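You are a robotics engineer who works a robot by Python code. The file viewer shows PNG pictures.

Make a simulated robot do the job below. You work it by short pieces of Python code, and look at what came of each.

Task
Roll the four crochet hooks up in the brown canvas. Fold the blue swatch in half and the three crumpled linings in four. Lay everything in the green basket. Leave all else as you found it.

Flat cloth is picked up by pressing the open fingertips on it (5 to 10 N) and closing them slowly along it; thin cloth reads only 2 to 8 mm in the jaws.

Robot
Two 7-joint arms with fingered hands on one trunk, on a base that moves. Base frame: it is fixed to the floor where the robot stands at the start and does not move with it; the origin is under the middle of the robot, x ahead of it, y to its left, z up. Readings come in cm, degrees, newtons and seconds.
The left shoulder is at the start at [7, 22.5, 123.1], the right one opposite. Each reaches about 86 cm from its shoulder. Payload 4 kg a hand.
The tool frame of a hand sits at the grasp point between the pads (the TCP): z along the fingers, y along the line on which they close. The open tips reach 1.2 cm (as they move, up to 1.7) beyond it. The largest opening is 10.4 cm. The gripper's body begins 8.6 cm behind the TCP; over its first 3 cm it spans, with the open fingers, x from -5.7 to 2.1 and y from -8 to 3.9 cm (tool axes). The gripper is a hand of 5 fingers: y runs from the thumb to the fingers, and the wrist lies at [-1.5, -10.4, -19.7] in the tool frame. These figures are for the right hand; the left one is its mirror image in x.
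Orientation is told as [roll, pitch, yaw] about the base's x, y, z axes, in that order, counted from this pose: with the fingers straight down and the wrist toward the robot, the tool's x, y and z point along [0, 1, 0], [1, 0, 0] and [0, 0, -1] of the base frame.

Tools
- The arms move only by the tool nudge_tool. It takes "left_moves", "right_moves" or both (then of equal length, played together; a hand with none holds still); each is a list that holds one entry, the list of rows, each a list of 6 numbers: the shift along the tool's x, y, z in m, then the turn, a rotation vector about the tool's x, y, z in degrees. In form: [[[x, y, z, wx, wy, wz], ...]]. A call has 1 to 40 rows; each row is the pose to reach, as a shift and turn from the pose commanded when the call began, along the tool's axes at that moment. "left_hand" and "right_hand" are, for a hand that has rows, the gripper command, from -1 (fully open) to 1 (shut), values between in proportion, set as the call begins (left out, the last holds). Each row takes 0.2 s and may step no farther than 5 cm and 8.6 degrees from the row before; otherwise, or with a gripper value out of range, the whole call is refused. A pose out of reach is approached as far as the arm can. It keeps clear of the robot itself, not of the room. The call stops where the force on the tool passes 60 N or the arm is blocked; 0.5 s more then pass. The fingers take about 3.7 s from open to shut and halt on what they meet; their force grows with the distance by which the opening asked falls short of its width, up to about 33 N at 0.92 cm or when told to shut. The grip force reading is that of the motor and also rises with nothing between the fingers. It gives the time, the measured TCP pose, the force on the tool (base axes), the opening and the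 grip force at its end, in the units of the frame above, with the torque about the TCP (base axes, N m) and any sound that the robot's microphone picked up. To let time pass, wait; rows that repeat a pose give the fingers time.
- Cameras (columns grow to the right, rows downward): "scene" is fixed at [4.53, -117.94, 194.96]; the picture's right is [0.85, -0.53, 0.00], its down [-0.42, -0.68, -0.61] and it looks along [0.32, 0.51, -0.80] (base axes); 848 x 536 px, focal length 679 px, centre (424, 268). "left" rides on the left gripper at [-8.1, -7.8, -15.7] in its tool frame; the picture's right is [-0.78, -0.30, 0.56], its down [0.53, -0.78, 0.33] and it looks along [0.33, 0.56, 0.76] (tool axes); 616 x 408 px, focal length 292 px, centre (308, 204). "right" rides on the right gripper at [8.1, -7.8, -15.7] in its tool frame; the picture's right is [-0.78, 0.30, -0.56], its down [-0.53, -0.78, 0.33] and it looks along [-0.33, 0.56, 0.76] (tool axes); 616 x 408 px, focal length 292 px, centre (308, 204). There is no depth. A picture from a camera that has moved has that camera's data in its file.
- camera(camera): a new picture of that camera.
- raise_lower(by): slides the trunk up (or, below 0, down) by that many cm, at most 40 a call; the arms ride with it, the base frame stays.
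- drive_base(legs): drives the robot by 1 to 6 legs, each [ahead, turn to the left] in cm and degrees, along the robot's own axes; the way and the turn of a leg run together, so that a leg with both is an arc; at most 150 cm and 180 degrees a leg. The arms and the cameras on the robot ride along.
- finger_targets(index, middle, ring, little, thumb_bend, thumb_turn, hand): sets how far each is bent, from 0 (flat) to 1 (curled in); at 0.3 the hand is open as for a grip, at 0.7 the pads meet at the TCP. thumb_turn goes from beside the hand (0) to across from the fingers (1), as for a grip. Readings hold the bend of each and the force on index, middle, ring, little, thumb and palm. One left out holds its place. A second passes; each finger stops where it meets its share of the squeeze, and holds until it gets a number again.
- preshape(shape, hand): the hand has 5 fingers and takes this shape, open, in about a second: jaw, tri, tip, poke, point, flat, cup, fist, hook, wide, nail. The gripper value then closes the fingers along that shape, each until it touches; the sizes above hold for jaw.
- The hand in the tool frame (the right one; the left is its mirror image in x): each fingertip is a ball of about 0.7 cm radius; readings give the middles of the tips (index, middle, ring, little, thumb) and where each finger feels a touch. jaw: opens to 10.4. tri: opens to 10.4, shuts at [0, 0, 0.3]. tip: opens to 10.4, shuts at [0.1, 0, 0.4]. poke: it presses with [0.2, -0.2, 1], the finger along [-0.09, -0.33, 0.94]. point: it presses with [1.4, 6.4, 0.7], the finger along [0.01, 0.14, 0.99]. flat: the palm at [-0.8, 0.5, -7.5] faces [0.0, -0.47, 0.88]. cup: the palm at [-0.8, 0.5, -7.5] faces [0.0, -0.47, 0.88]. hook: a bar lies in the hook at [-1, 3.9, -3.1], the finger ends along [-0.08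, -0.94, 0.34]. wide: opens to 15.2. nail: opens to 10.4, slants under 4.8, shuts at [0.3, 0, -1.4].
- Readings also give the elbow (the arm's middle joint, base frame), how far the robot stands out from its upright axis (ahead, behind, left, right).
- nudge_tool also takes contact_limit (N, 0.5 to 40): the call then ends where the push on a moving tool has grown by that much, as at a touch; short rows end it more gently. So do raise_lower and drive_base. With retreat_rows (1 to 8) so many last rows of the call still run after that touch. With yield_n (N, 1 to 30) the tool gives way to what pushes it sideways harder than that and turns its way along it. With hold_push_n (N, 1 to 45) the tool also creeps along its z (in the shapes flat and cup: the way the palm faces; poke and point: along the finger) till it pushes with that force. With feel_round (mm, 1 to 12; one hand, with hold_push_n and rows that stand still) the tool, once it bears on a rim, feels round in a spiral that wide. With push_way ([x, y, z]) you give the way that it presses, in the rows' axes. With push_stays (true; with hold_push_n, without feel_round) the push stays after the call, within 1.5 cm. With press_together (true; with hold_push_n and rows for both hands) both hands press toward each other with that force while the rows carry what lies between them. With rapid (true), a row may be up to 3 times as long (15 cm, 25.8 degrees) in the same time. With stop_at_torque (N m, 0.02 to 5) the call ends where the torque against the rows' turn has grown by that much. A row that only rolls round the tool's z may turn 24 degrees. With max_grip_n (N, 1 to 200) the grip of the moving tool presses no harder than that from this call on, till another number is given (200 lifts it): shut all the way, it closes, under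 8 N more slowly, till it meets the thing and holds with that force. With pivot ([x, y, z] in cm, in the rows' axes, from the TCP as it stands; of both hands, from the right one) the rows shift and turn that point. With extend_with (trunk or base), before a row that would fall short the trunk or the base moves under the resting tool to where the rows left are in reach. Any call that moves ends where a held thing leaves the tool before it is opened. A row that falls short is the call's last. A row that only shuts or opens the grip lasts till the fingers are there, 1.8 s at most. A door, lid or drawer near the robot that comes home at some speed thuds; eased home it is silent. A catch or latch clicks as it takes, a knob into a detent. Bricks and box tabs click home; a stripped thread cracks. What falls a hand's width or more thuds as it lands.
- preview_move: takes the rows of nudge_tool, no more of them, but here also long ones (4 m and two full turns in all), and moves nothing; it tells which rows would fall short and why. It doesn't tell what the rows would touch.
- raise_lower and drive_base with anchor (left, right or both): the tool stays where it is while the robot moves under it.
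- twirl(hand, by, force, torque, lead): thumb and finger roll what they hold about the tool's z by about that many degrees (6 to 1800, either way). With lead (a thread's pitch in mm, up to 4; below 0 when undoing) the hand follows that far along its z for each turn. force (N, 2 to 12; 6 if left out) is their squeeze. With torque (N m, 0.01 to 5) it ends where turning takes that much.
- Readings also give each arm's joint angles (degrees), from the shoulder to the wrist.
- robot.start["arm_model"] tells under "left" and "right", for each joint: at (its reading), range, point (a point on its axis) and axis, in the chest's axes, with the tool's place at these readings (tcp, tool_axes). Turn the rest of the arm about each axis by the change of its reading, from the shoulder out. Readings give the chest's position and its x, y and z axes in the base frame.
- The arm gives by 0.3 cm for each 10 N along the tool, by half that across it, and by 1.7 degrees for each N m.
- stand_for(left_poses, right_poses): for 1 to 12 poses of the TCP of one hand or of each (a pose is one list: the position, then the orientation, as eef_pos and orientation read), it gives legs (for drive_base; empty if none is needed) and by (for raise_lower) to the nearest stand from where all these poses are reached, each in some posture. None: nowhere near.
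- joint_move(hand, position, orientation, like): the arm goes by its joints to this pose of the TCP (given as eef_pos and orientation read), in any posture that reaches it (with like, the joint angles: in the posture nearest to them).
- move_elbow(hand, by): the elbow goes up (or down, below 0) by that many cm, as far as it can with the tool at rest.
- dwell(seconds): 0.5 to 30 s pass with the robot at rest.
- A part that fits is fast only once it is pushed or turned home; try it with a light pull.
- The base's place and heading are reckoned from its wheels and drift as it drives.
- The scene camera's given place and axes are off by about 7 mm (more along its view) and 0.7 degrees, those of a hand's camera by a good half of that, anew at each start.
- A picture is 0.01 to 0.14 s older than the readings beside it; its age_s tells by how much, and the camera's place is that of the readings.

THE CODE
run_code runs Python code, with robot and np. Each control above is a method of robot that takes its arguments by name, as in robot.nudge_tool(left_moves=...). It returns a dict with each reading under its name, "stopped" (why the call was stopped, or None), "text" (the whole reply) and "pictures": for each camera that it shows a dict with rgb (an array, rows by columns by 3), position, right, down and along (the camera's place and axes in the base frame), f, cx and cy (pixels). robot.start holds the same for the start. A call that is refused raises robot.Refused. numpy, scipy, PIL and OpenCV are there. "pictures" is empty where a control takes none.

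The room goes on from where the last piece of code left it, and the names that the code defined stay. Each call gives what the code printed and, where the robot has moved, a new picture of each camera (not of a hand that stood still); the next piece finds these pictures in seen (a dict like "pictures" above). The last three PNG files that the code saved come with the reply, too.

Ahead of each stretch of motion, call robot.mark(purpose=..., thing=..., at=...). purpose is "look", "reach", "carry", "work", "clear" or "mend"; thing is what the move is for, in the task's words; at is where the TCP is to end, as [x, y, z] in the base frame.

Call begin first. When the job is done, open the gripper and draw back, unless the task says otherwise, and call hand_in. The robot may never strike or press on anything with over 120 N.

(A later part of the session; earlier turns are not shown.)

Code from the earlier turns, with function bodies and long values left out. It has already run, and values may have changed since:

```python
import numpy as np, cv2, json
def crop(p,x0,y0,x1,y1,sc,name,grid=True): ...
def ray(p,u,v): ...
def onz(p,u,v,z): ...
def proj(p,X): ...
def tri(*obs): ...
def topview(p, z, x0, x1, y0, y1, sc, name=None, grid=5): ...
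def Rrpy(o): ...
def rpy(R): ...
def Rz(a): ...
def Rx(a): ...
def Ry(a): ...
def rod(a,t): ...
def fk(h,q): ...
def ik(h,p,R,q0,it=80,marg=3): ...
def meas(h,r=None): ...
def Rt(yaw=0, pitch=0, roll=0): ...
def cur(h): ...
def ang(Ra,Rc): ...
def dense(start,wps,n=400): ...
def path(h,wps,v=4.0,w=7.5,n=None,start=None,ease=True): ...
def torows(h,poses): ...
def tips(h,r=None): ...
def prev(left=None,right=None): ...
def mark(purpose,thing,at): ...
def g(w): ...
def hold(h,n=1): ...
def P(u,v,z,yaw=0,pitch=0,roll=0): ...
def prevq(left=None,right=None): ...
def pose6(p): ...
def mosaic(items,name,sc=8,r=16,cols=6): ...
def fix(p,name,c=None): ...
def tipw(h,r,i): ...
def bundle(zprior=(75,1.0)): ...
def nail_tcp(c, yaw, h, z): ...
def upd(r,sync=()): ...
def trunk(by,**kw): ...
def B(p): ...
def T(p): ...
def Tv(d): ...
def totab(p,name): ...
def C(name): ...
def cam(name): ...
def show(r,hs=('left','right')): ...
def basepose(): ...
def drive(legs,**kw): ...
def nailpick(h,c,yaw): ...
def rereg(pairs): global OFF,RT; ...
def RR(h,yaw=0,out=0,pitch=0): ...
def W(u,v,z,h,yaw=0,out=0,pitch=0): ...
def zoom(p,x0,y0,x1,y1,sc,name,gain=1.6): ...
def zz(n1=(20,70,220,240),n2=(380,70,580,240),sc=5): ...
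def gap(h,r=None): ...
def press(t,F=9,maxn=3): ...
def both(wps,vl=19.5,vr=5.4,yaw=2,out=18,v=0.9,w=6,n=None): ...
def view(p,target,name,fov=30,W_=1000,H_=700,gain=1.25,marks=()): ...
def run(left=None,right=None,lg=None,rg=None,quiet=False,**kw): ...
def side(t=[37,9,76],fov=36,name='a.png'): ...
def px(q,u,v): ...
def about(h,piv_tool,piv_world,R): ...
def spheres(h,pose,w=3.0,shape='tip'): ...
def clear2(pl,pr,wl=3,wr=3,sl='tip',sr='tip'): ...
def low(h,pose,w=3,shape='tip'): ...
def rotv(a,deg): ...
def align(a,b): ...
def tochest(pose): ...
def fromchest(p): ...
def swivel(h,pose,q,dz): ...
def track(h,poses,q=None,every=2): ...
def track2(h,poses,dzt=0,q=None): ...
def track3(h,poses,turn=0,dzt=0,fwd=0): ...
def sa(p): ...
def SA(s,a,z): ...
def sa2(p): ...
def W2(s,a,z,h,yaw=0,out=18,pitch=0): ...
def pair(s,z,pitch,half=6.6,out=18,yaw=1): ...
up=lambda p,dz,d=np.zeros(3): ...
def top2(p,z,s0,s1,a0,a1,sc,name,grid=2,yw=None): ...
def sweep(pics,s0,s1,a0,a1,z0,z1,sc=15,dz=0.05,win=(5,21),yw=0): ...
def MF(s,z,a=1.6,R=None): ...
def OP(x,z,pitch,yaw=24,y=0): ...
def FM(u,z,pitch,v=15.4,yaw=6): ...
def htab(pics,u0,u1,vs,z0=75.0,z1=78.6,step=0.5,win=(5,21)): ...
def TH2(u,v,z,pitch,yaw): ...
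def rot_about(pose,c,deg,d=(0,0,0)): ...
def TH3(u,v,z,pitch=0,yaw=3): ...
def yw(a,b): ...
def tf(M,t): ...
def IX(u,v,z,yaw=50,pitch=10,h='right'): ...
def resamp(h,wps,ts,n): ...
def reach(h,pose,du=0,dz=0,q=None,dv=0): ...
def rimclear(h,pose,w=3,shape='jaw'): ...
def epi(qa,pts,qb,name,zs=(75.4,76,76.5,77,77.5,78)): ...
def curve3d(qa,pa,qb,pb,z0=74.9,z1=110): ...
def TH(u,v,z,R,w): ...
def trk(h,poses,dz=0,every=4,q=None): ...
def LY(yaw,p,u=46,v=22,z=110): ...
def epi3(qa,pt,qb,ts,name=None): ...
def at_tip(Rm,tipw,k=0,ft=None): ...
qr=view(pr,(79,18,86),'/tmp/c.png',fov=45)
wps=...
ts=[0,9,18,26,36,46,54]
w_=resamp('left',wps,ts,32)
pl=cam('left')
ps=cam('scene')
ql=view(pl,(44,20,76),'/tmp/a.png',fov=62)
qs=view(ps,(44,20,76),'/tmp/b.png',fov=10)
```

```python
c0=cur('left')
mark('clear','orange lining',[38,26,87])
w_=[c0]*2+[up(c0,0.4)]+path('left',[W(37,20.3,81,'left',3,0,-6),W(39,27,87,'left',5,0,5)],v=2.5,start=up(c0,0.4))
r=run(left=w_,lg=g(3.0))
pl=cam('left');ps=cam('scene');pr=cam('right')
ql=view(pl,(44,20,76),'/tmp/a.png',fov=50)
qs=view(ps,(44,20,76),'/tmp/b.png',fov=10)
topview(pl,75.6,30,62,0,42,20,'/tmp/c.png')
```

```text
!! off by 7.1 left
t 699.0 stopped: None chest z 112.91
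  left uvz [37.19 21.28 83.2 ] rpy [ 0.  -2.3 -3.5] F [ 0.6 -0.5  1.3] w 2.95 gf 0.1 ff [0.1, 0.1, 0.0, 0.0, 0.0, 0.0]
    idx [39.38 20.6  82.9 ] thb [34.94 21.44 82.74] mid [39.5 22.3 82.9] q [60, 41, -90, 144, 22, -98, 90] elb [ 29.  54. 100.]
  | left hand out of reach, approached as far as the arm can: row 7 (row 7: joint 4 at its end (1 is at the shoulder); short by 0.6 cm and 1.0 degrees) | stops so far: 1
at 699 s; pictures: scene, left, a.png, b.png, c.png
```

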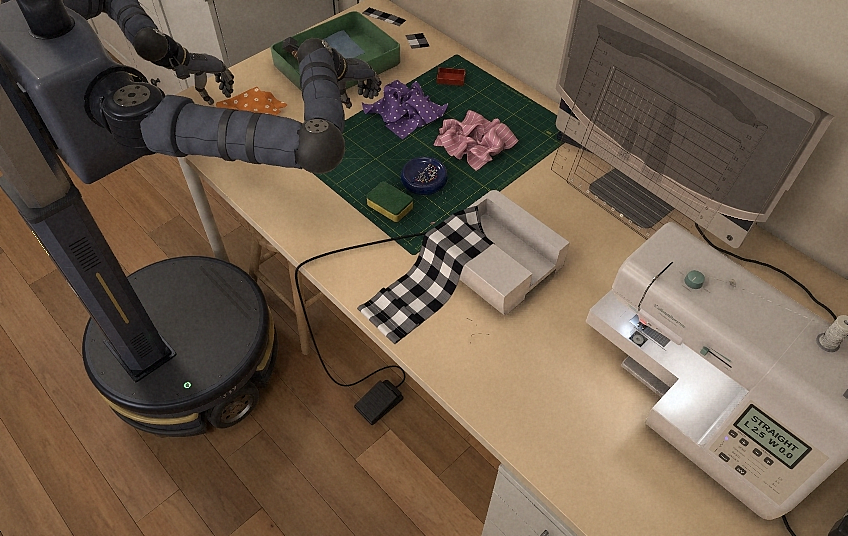

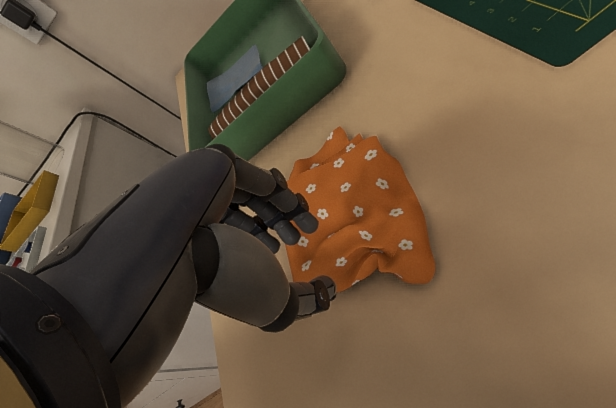

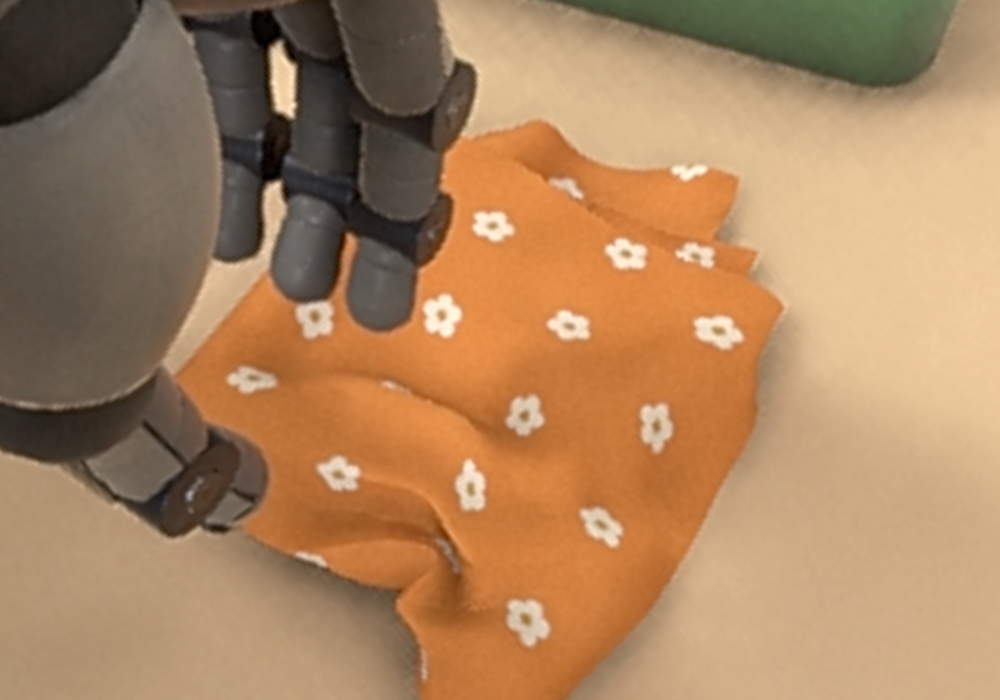

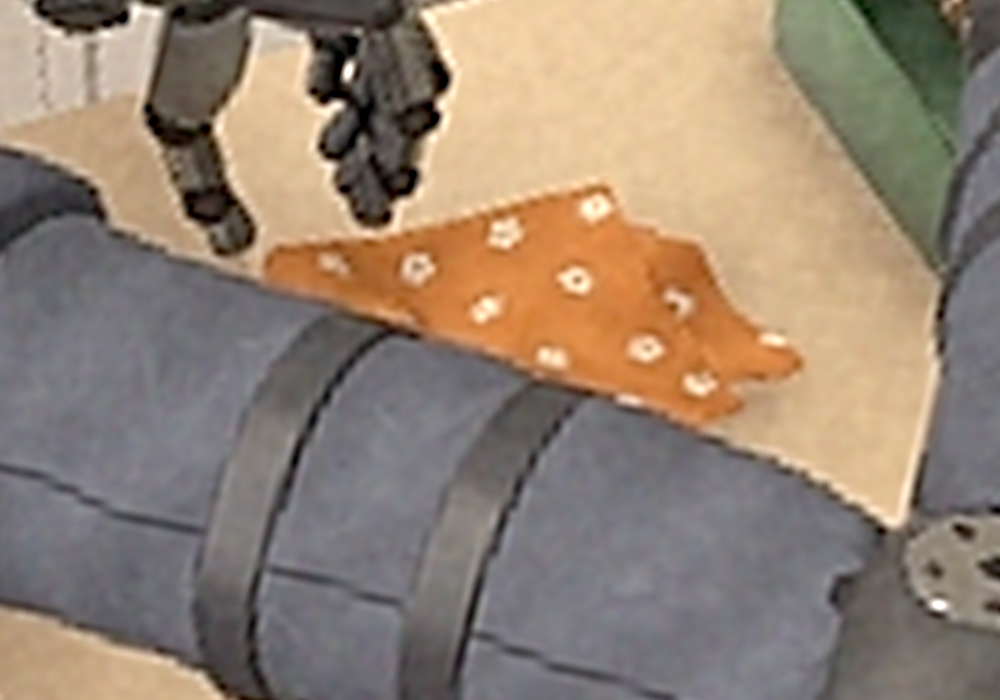

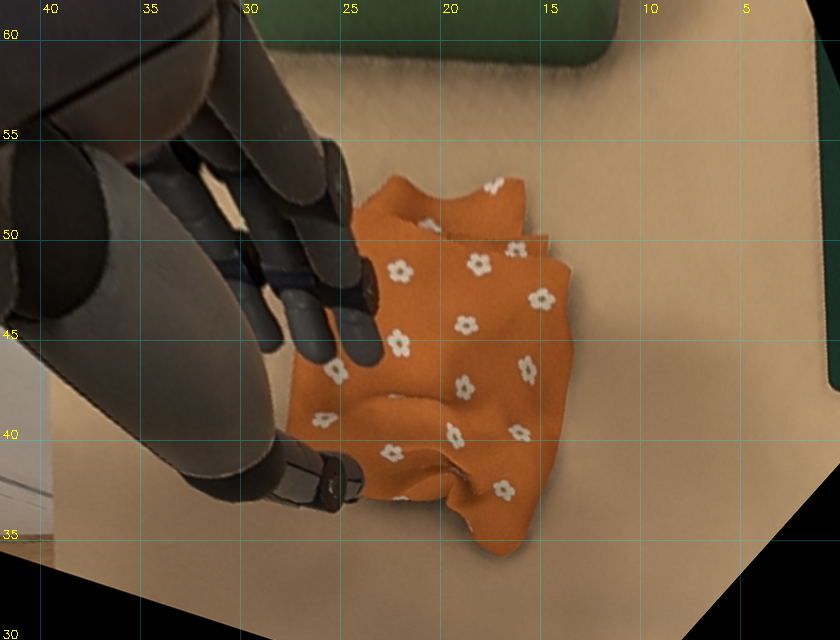

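```python
mark('mend','orange lining',[47,7,85])
r=trunk(10,anchor='right');show(r)
hR=W(47,7,85,'right',70,5,0);hL=W(44,31,87,'left',50,5,0)
a_=path('left',[hL],n=11);b_=path('right',[hR],n=11)
print(min(clear2(x,y,3,3.4,'jaw','jaw')[0] for x,y in zip(a_,b_)));trk('left',a_);trk('right',b_)
r=run(left=a_,right=b_)
pl=cam('left');ps=cam('scene');pr=cam('right')
ql=view(pl,(44,20,76),'/tmp/a.png',fov=50)
qs=view(ps,(44,20,76),'/tmp/b.png',fov=10)
qr=view(pr,(44,20,76),'/tmp/c.png',fov=50)
```

```text
t 701.1 stopped: None chest z 122.82
  left uvz [37.21 21.25 93.2 ] rpy [ 0.1 -2.3 -3.5] F [-0.1  2.1  0.8] w 2.95 gf 0.1 ff [0.0, 0.0, 0.0, 0.0, 0.0, 0.0]
    idx [39.39 20.57 92.9 ] thb [34.95 21.4  92.74] mid [39.5 22.2 92.9] q [61, 41, -90, 144, 22, -99, 90] elb [ 29.  54. 110.]
  right uvz [58.01 -9.04 89.97] rpy [-0.9 -4.8 10.2] F [0.5 0.9 0. ] w 3.41 gf 0.0 ff [0.1, 0.0, 0.1, 0.1, 0.0, 0.0]
    idx [60.28 -7.99 89.75] thb [55.54 -9.5  89.49] mid [60.6 -9.7 89.7] q [77, 54, -99, 109, 35, -52, 68] elb [ 29. -37. 118.]
  | stops so far: 1
14.8
0 [ 64  41 -92 141  25 -95  90] err 1.1 elb(chest) [ 30.  43. -11.] wr [ 27.  12. -11.]
4 [ 69  60 -98 137  30 -59  67] err 0.0 elb(chest) [24. 50. -7.] wr [ 31.  20. -13.]
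8 [  79   65 -108  121   61  -32   21] err 0.0 elb(chest) [22. 52. -4.] wr [ 38.  28. -16.]
10 [  81   64 -111  116   75  -29    4] err 0.0 elb(chest) [23. 51. -3.] wr [ 40.  29. -16.]
0 [ 77  54 -99 110  36 -51  67] err 0.0 elb(chest) [ 27. -48.  -5.] wr [ 45. -24. -14.]
4 [  79   51 -106  110   47  -37   45] err 0.0 elb(chest) [ 29. -47.  -5.] wr [ 44. -22. -16.]
8 [  85   40 -116  105   74  -25   11] err 0.0 elb(chest) [ 33. -42.  -3.] wr [ 45. -17. -18.]
10 [  85   37 -117  103   84  -25   -1] err 0.0 elb(chest) [ 34. -41.  -3.] wr [ 45. -16. -18.]
t 703.9 stopped: None chest z 122.91
  left uvz [44.03 30.97 87.2 ] rpy [ -4.9  -0.1 -49.7] F [ 2.1 -0.1  0.4] w 2.95 gf 0.1 ff [0.1, 0.0, 0.0, 0.0, 0.0, 0.0]
    idx [45.03 28.91 86.86] thb [42.55 32.7  86.83] mid [46.3 30.  86.7] q [74, 66, -103, 116, 74, -32, 3] elb [ 21.  63. 118.]
  right uvz [47.05  7.   85.04] rpy [ 4.9 -0.3 69.9] F [ 0.7 -1.7  0.5] w 3.41 gf 0.0 ff [0.0, 0.0, 0.1, 0.1, 0.0, 0.0]
    idx [47.25  9.49 84.7 ] thb [46.16  4.62 84.76] mid [48.9  8.9 84.5] q [85, 37, -117, 103, 84, -25, -1] elb [ 36. -29. 119.]
  | stops so far: 1
at 704 s; pictures: scene, right, left, a.png, b.png, c.png
```

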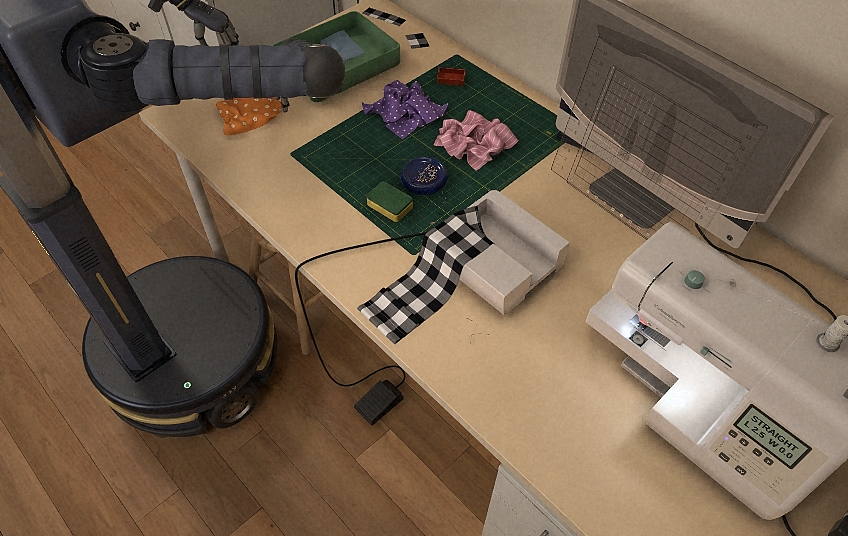

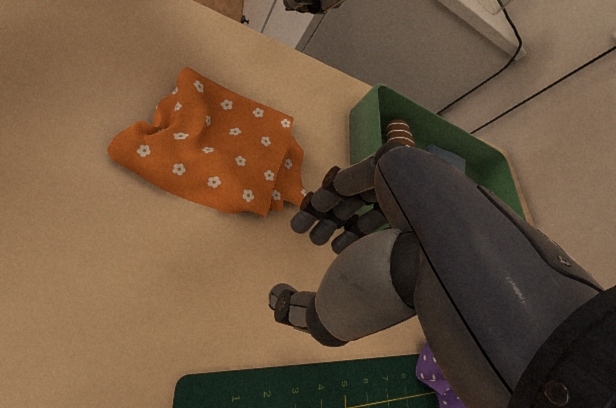

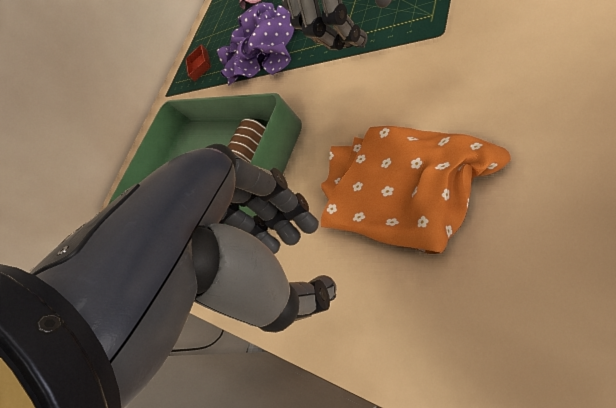

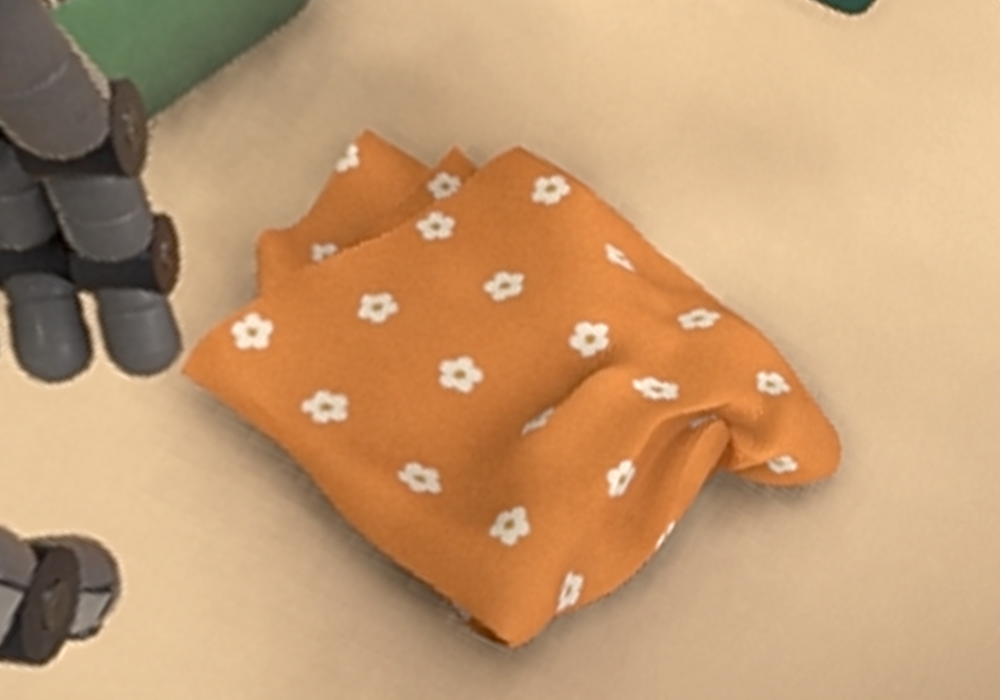

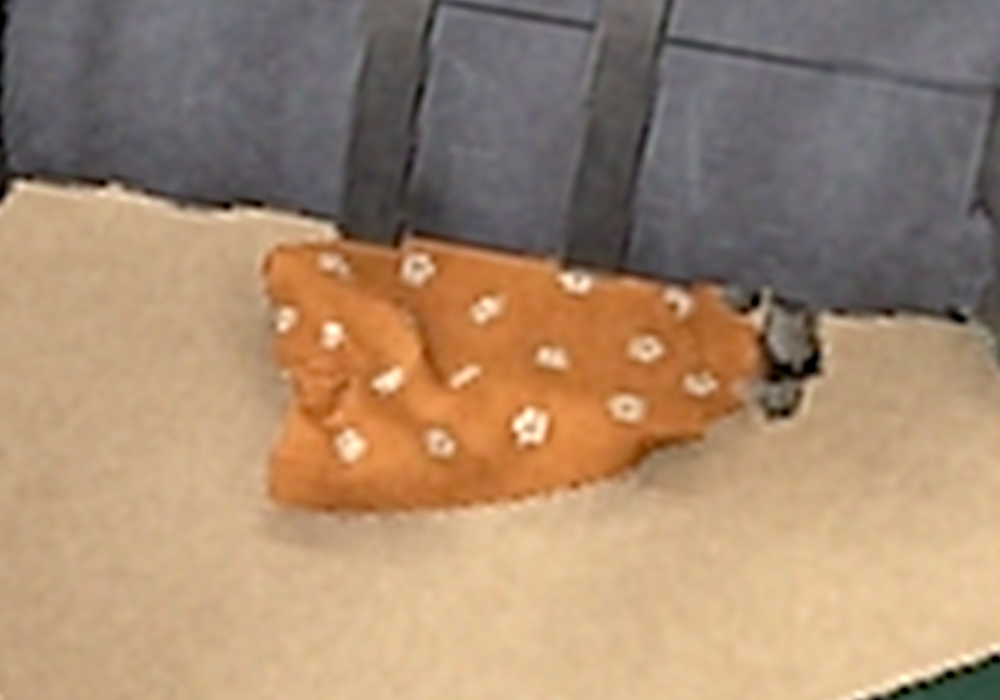

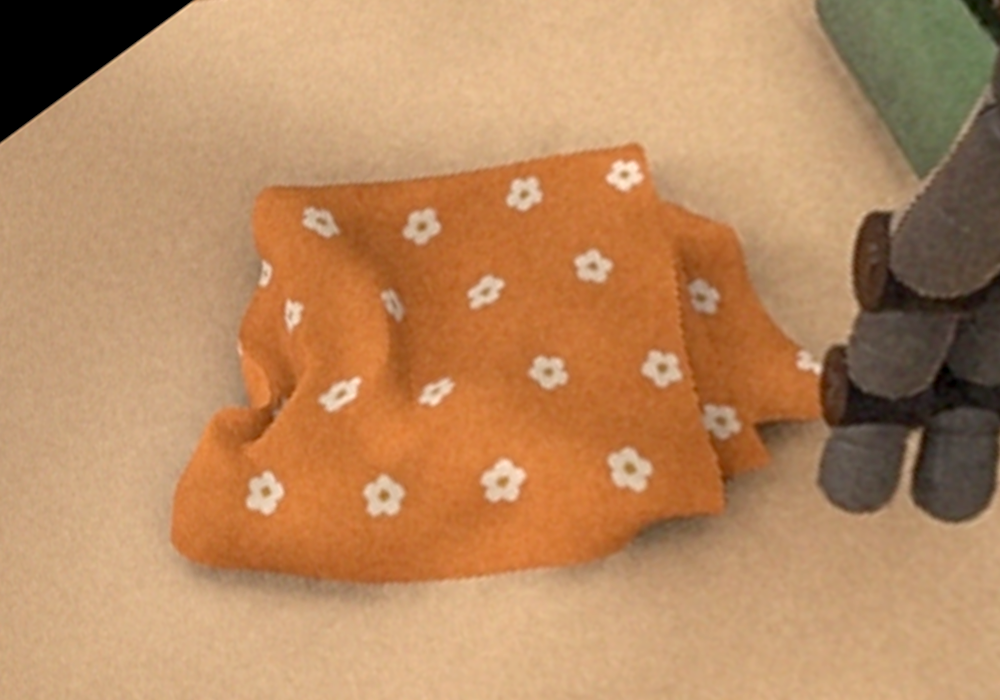

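```python
F_={'M1':((184,372),(640,146)),'C':((520,148),(722,512)),'B':((455,147),(768,462)),'O':((512,645),(260,190)),'bump':((262,233),(735,230)),'crest':((835,470),(175,545)),
'f1':((252,331),(624,175)),'f2':((377,307),(593,266)),'f3':((436,225),(661,368)),'f4':((551,189),(629,468)),'f5':((326,407),(523,193)),'f6':((460,374),(486,290)),'f7':((504,286),(548,372)),'f8':((419,478),(421,227)),'f9':((510,525),(320,222)),'f10':((589,338),(436,391)),'f11':((698,319),(384,495)),'f12':((772,383),(265,492)),'f13':((620,258),(503,481)),'fB':((444,186),(721,420)),'fA':((347,157),(809,360)),'f3l':((323,250),(703,297))}
for k,(a,b) in F_.items(): print(k,tri((ql,*a),(qr,*b)))
print(onz(ql,367,130,75.3))
```

```text
M1 (array([50.55, 26.41, 76.46]), [0.08, 0.08])
C (array([48.23, 13.46, 75.94]), [0.12, 0.12])
B (array([50.09, 14.62, 75.71]), [0.11, 0.11])
O (array([38.24, 26.92, 77.33]), [0.1, 0.1])
bump (array([51.88, 21.71, 76.96]), [0.01, 0.01])
crest (array([34.3 , 16.8 , 75.21]), [0.06, 0.06])
f1 (array([49.33, 24.51, 77.35]), [0.05, 0.05])
f2 (array([47.32, 21.54, 76.96]), [0.04, 0.04])
f3 (array([48.15, 17.89, 76.41]), [0.08, 0.08])
f4 (array([46.01, 14.84, 76.89]), [0.05, 0.05])
f5 (array([46.18, 24.89, 77.06]), [0.04, 0.04])
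f6 (array([44.08, 21.67, 76.76]), [0.03, 0.03])
f7 (array([45.  , 18.48, 76.62]), [0.06, 0.06])
f8 (array([42.91, 24.78, 76.63]), [0.07, 0.07])
f9 (array([39.9 , 24.67, 77.8 ]), [0.06, 0.06])
f10 (array([41.84, 18.52, 76.91]), [0.07, 0.07])
f11 (array([39.81, 15.9 , 76.7 ]), [0.05, 0.05])
f12 (array([36.96, 16.6 , 77.05]), [0.06, 0.06])
f13 (array([42.86, 15.5 , 76.64]), [0.07, 0.07])
fB (array([49.32, 16.17, 75.78]), [0.06, 0.06])
fA (array([52.52, 17.31, 75.92]), [0.08, 0.08])
f3l (array([50.62, 20.48, 75.72]), [0.11, 0.11])
[53.32212246 15.62740199 75.3       ]
at 704 s; pictures: none, as the robot has not moved
```

```python
pts=[(230,402),(290,452),(340,515),(400,570)]
print(curve3d(qr,[(600,148),(540,156),(480,168),(400,182)],ql,[(184,372),(230,405),(285,450),(340,518),(400,572),(470,615),(512,645)]))
def thumb_at(h,Rm,pw,w): return (np.array(pw,float)-Rm@np.array([0,-(w/2+0.72),0.33]),Rm)
for t in (20,25,30):
    Rm=Rt(-90,-t);p=thumb_at('left',Rm,(48.3,27.7,75.9),3.0);print(t,p[0].round(2),reach('left',p),low('left',p,3,'jaw'),rimclear('left',p,3),clear2(p,cur('right'),3,3.4,'jaw','jaw'))
    for pos,ro in [((40,26,87),0),((28,26,79),0),((28,26,79),-20),((28,26,79),20)]:
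        q=(np.array(pos,float),Ry(ro)@Rt(-90,-10));print('   ',pos,ro,reach('left',q),low('left',q,0,'jaw'))
```

```text
[(array([49.23, 26.44, 76.75]), [0.0, 0.0]), (array([47.2 , 26.47, 76.9 ]), [0.01, 0.01]), (array([45.26, 26.66, 76.72]), [0.02, 0.02]), (array([42.68, 26.98, 76.48]), [0.0, 0.0])]
20 [48.3  25.73 76.97] ([49, 44, -81, 74, 134, -50, -99], 0.0, [26.0, 44.0, -16.0]) 74.99 6.1 (11.7, [48.0, 23.0, 82.0])
    (40, 26, 87) 0 ([69, 61, -99, 111, 115, -38, -66], 0.0, [24.0, 50.0, -7.0]) 85.63
    (28, 26, 79) 0 ([61, 65, -114, 121, 99, -19, -64], 0.0, [20.0, 52.0, -8.0]) 77.63
    (28, 26, 79) -20 ([46, 70, -107, 127, 29, -9, -18], 0.0, [16.0, 53.0, -9.0]) 77.66
    (28, 26, 79) 20 ([57, 60, -104, 109, 120, -39, -67], 0.0, [22.0, 50.0, -10.0]) 76.5
25 [48.3  25.83 77.14] ([46, 43, -77, 71, 138, -54, -105], 0.0, [26.0, 44.0, -17.0]) 74.99 6.1 (12.1, [48.0, 24.0, 82.0])
    (40, 26, 87) 0 ([69, 61, -99, 111, 115, -38, -66], 0.0, [24.0, 50.0, -7.0]) 85.63
    (28, 26, 79) 0 ([61, 65, -114, 121, 99, -19, -64], 0.0, [20.0, 52.0, -8.0]) 77.63
    (28, 26, 79) -20 ([46, 70, -107, 127, 29, -9, -18], 0.0, [16.0, 53.0, -9.0]) 77.66
    (28, 26, 79) 20 ([57, 60, -104, 109, 120, -39, -67], 0.0, [22.0, 50.0, -10.0]) 76.5
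30 [48.3  25.94 77.3 ] ([43, 42, -73, 67, 142, -59, -109], 0.0, [25.0, 43.0, -19.0]) 74.99 6.2 (12.5, [48.0, 24.0, 83.0])
    (40, 26, 87) 0 ([69, 61, -99, 111, 115, -38, -66], 0.0, [24.0, 50.0, -7.0]) 85.63
    (28, 26, 79) 0 ([61, 65, -114, 121, 99, -19, -64], 0.0, [20.0, 52.0, -8.0]) 77.63
    (28, 26, 79) -20 ([46, 70, -107, 127, 29, -9, -18], 0.0, [16.0, 53.0, -9.0]) 77.66
    (28, 26, 79) 20 ([57, 60, -104, 109, 120, -39, -67], 0.0, [22.0, 50.0, -10.0]) 76.5
at 704 s; pictures: none, as the robot has not moved
```

```python
zoom(ps,150,0,350,100,5,'/tmp/a.png');zoom(pr,220,0,540,150,3,'/tmp/b.png')
def vline(p,x,y):
    o,d=ray(p,x,y);return o[:2],d[:2]/np.linalg.norm(d[:2])
def cross2(a,b):
    t=np.linalg.solve(np.c_[a[1],-b[1]],b[0]-a[0]);return a[0]+t[0]*a[1]
print(cross2(vline(ps,226,45),vline(pr,306,42)))
```

```text
[54.7270631  47.98991062]
at 704 s; pictures: a.png, b.png
```

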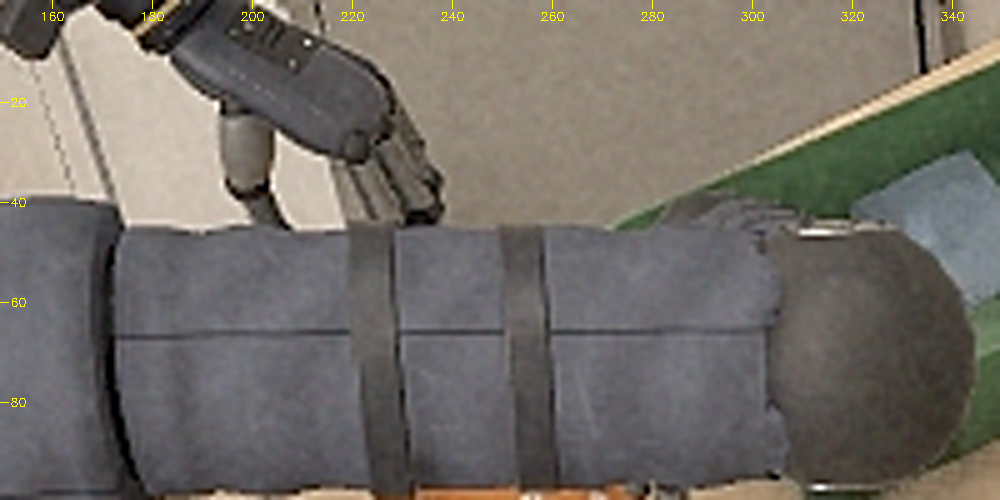

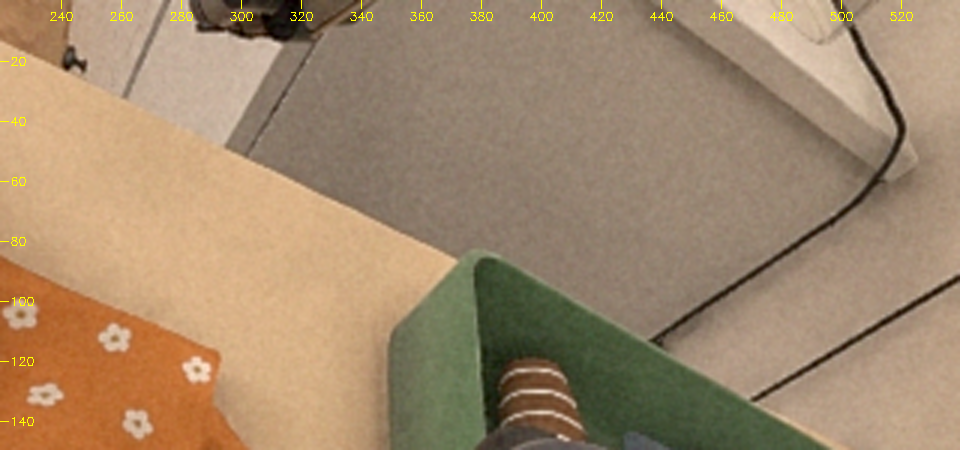

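```python
c_=cross2(vline(ps,217.5,40),vline(pr,303,37));print(c_)
for vv in (c_[1]-2,c_[1]):
  for x,y in [(455,0),(524,52),(440,0),(515,60)]:
    o,d=ray(pr,x,y);print(round(vv,1),(o+d*(vv-o[1])/d[1]).round(1))
Rm=Rt(-80,-22);p=thumb_at('left',Rm,(48.1,27.4,75.98),3.0);a=spheres('left',p,3,'jaw');print(a[:3].round(1),reach('left',p))
```

```text
[57.99226378 60.62428555]
58.6 [78.1 58.6 86.3]
58.6 [100.4  58.6  86.7]
58.6 [75.7 58.6 84.9]
58.6 [100.8  58.6  84.7]
60.6 [79.5 60.6 85.8]
60.6 [102.6  60.6  86.2]
60.6 [77.  60.6 84.4]
60.6 [103.   60.6  84.1]
[[47.  42.5 91.5  5.5]
 [47.6 39.  89.3  4.8]
 [48.2 35.6 87.1  4. ]] ([44, 47, -77, 80, 134, -40, -95], 0.0, [24.0, 45.0, -17.0])
at 704 s; pictures: none, as the robot has not moved
```

```python
Rm=Rt(-85,-24);tw=np.array([48.1,27.45,76.0])
p0=thumb_at('left',Rm,tw,3.0)
mark('mend','orange lining',p0[0])
w_=path('left',[up(p0,3,np.array([0,0.8,0])),p0],v=2.2,w=6);trk('left',w_)
r=run(left=w_,lg=g(3.0))
pl=cam('left');view(pl,(48,25.5,76.5),'/tmp/a.png',fov=35)
pr=cam('right');view(pr,(48,25.5,76.5),'/tmp/b.png',fov=25)
```

```text
0 [  74   65 -103  115   78  -31   -2] err 0.0 elb(chest) [22. 52. -5.] wr [ 40.  29. -16.]
4 [ 63  59 -93 100 120 -30 -60] err 0.0 elb(chest) [23. 50. -9.] wr [ 45.  31. -21.]
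8 [ 47  48 -79  79 138 -46 -99] err 0.0 elb(chest) [ 25.  46. -16.] wr [ 48.  32. -30.]
10 [  46   45  -79   76  139  -46 -101] err 0.0 elb(chest) [ 25.  45. -17.] wr [ 48.  31. -32.]
t 706.4 stopped: None chest z 122.92
  left uvz [48.3  25.69 77.19] rpy [  0.3 -23.9 -84.9] F [0.2 1.7 2.1] w 2.97 gf 0.1 ff [0.0, 0.0, 0.1, 0.0, 1.0, 0.0]
    idx [47.96 23.47 77.73] thb [48.15 27.62 75.93] mid [49.6 23.6 77.7] q [45, 46, -77, 76, 138, -47, -101] elb [ 24.  56. 106.]
  | left_touch: [-, -, -, -, [-0.34, -2.6, 1.26]] | stops so far: 1
at 706 s; pictures: scene, left, a.png, b.png
```

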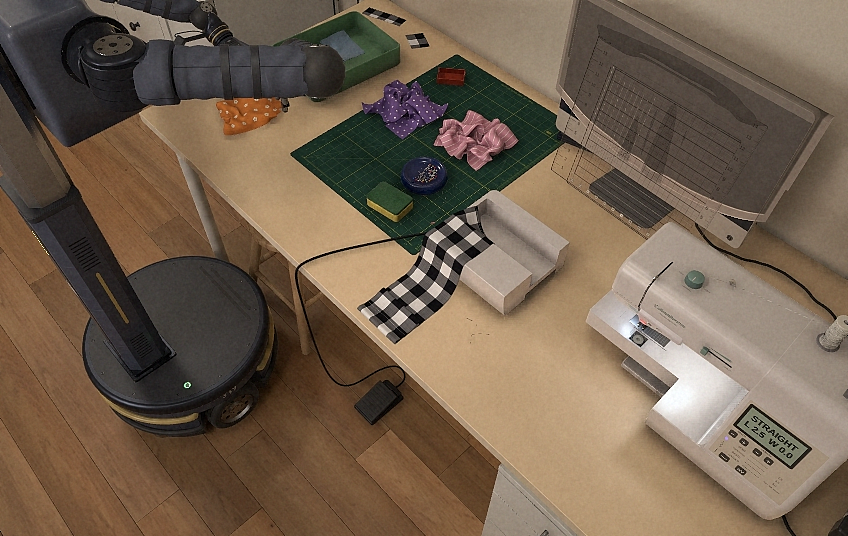

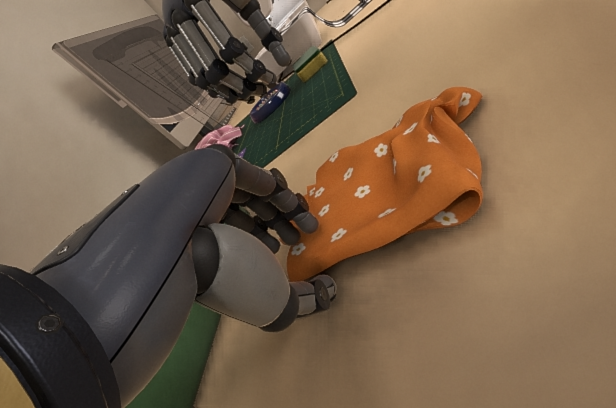

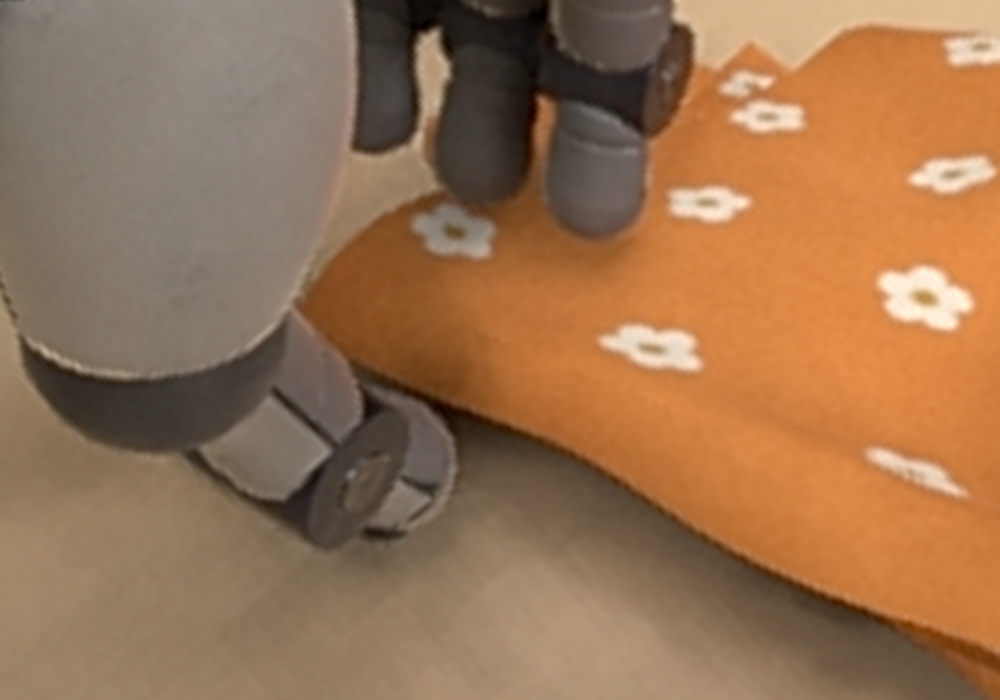

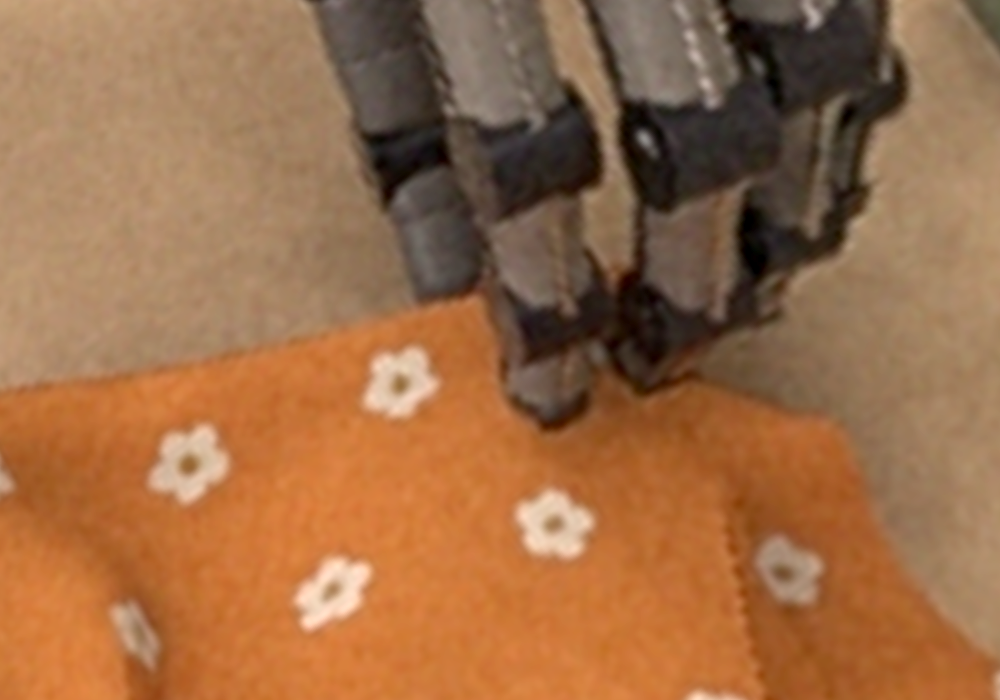

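```python
c0=cur('left');d_=c0[1][:,1]
e_=(c0[0]-d_*0.8+[0,0,0.15],c0[1])
w_=[(c0[0]+(e_[0]-c0[0])*k/5,c0[1]) for k in range(1,6)]+[e_]*4
r=run(left=w_,lg=1,max_grip_n=12,quiet=True)
t1=(np.array([45.5,26.5,83]),Ry(-5)@Rt(-85,-15))
r=run(left=path('left',[t1],v=1.5))
pl=cam('left');view(pl,(45,23,79),'/tmp/a.png',fov=60)
pr=cam('right');view(pr,(45,21,78),'/tmp/b.png',fov=50)
```

```text
t 710.4 stopped: None chest z 122.83
  left uvz [45.45 26.53 82.91] rpy [  5.2 -15.  -86.3] F [0.9 1.5 0.6] w 0.0 gf 2.9 ff [0.0, 0.0, 0.1, 0.0, 0.0, 0.0]
    idx [44.93 25.9  82.66] thb [45.57 26.86 82.52] mid [46.7 26.2 82.7] q [56, 57, -88, 99, 122, -35, -81] elb [ 23.  60. 112.]
  | stops so far: 1
at 711 s; pictures: scene, left, a.png, b.png
```

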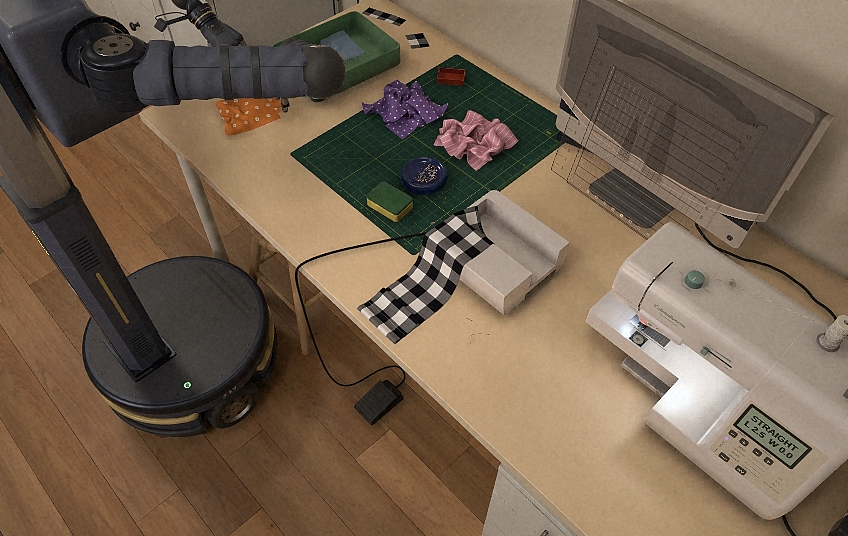

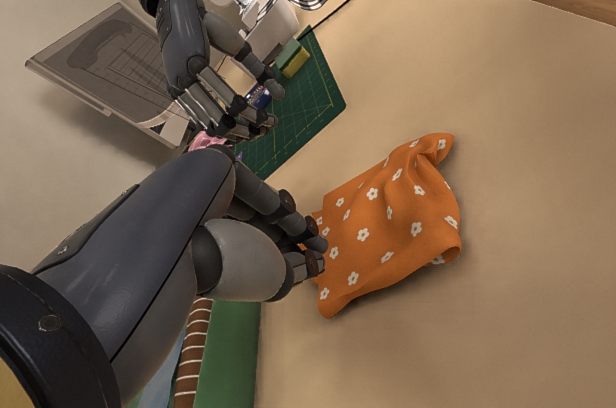

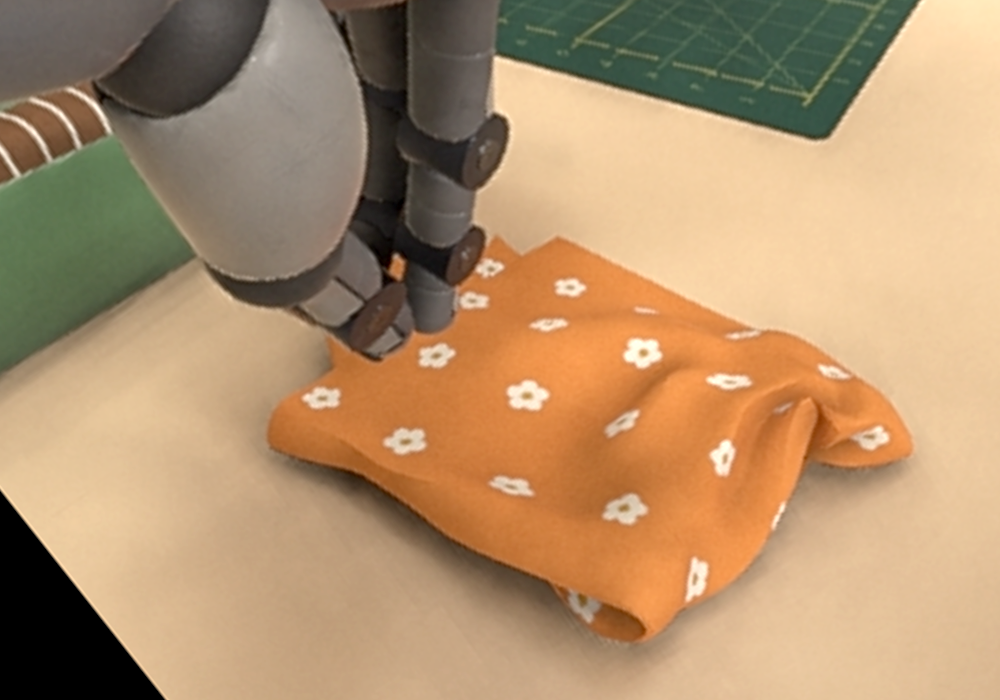

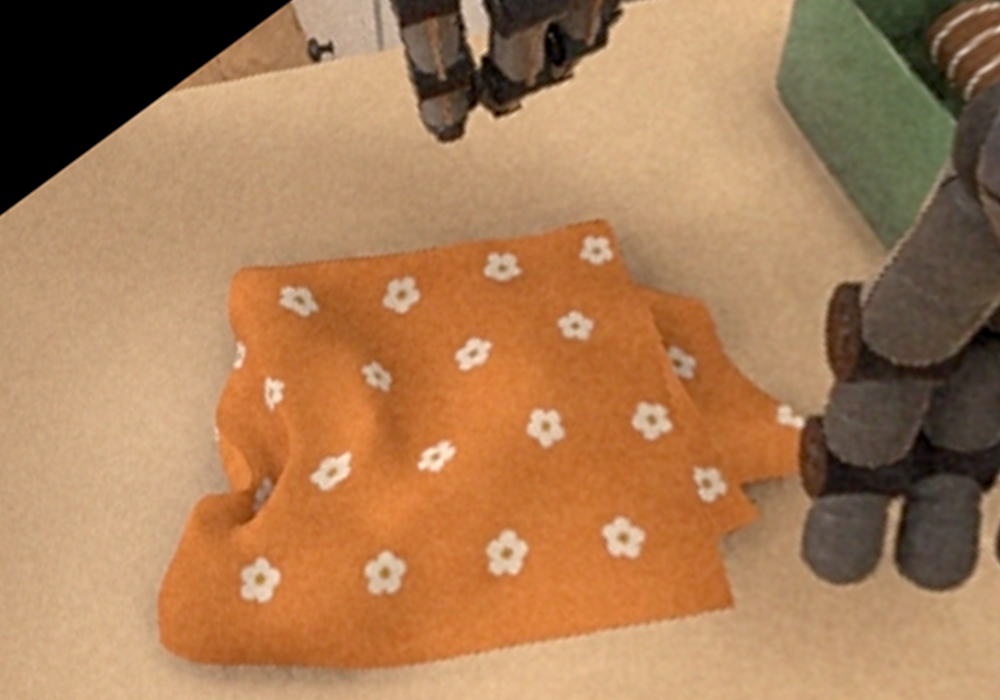

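```python
ql=view(pl,(45,23,79),None,fov=60);qr=view(pr,(45,21,78),None,fov=50)
for k,(a,b) in {'M1':((268,432),(606,221)),'C':((560,237),(733,606)),'B':((497,237),(760,517)),'O':((650,632),(238,272)),'f1':((321,398),(596,250)),'f5':((405,441),(502,267)),'f8':((511,486),(401,295))}.items(): print(k,tri((ql,*a),(qr,*b)))
print(onz(ql,555,590,75.3),onz(ql,590,628,75.3))
for yi in (0,30,45):
    t=W(47.8,25.8,76.3,'left',yi,0,0);print(yi,reach('left',t),clear2(t,cur('right'),3.4,3.4,'jaw','jaw'))
    t=W(27,25.8,78,'left',yi,0,0);print('  ',reach('left',t))
```

```text
M1 (array([50.62, 26.98, 76.01]), [0.13, 0.13])
C (array([48.83, 13.02, 75.22]), [0.03, 0.03])
B (array([50.48, 14.98, 75.74]), [0.01, 0.01])
O (array([38.32, 27.2 , 77.18]), [0.15, 0.15])
f1 (array([49.73, 25.42, 76.47]), [0.02, 0.02])
f5 (array([46.53, 25.46, 76.63]), [0.02, 0.02])
f8 (array([43.16, 25.18, 76.7 ]), [0.04, 0.04])
[41.01222078 26.43167024 75.3       ] [39.74126672 26.86207197 75.3       ]
0 ([80, 36, -144, 108, 161, 51, -38], 6.4, [34.0, 41.0, -6.0]) (7.3, [39.0, 17.0, 93.0])
   ([-27, 33, -38, 137, -22, -71, 51], 0.0, [-4.0, 40.0, -26.0])
30 ([42, 47, -79, 105, 28, -44, 41], 0.0, [23.0, 45.0, -18.0]) (11.3, [50.0, 24.0, 84.0])
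   ([0, 58, -62, 136, -4, -55, 50], 0.0, [8.0, 50.0, -19.0])
45 ([56, 48, -95, 102, 43, -31, 25], 0.0, [26.0, 46.0, -13.0]) (10.9, [49.0, 24.0, 84.0])
   ([14, 64, -74, 134, 6, -44, 40], 0.0, [12.0, 51.0, -16.0])
at 711 s; pictures: none, as the robot has not moved
```

```python
tL=W(47.4,26.0,76.45,'left',4,0,0)
w_=path('left',[W(46.5,26.2,82,'left',40,0,0),up(tL,2.2),up(tL,0.2)],v=2.2,w=7.8);trk('left',w_)
print(min(clear2(x,cur('right'),3,3.4,'jaw','jaw')[0] for x in w_))
mark('mend','orange lining',tL[0])
r=run(left=w_,lg=g(3.0),quiet=True)
r=press({'left':tL},7)
r=run(left=hold('left',12),lg=1,hold_push_n=6,max_grip_n=7.9)
pl=cam('left');view(pl,(46,23,76),'/tmp/a.png',fov=50)
pr=cam('right');view(pr,(45,21,77),'/tmp/b.png',fov=50)
```

```text
0 [ 57  57 -88 100 120 -33 -77] err 0.0 elb(chest) [ 23.  49. -11.] wr [ 44.  30. -23.]
4 [  68   56 -104  110   61  -22    5] err 0.0 elb(chest) [25. 49. -8.] wr [ 40.  26. -22.]
8 [ 54  52 -88 115  29 -49  52] err 0.0 elb(chest) [ 25.  47. -13.] wr [ 38.  20. -22.]
12 [ 44  44 -84 110  13 -64  76] err 0.0 elb(chest) [ 25.  44. -18.] wr [ 37.  17. -26.]
13 [ 44  44 -84 109  12 -63  76] err 0.0 elb(chest) [ 25.  44. -18.] wr [ 37.  17. -26.]
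8.6
t 715.8 stopped: None chest z 122.86
  left uvz [47.46 26.02 76.39] rpy [ 0.1 -0.4 -4. ] F [0.7 1.1 7.7] w 2.84 gf 0.1 ff [0.0, 0.0, 0.0, 0.0, 0.0, 0.0]
    idx [49.65 25.3  75.97] thb [45.29 26.19 76.09] mid [49.7 27.  76. ] q [41, 43, -82, 109, 11, -63, 75] elb [ 24.  55. 104.]
  | stops so far: 1
t 720.1 stopped: None chest z 122.86
  left uvz [47.47 26.06 76.45] rpy [ 0.1 -0.4 -4. ] F [-0.5  2.9  7.1] w 0.0 gf 7.9 ff [0.0, 0.0, 0.1, 0.0, 0.1, 0.1]
    idx [47.83 25.28 75.99] thb [46.5  26.24 76.11] mid [48.2 27.1 76. ] q [41, 43, -82, 109, 11, -63, 75] elb [ 23.  55. 104.]
  | stops so far: 1
at 720 s; pictures: scene, left, a.png, b.png
```

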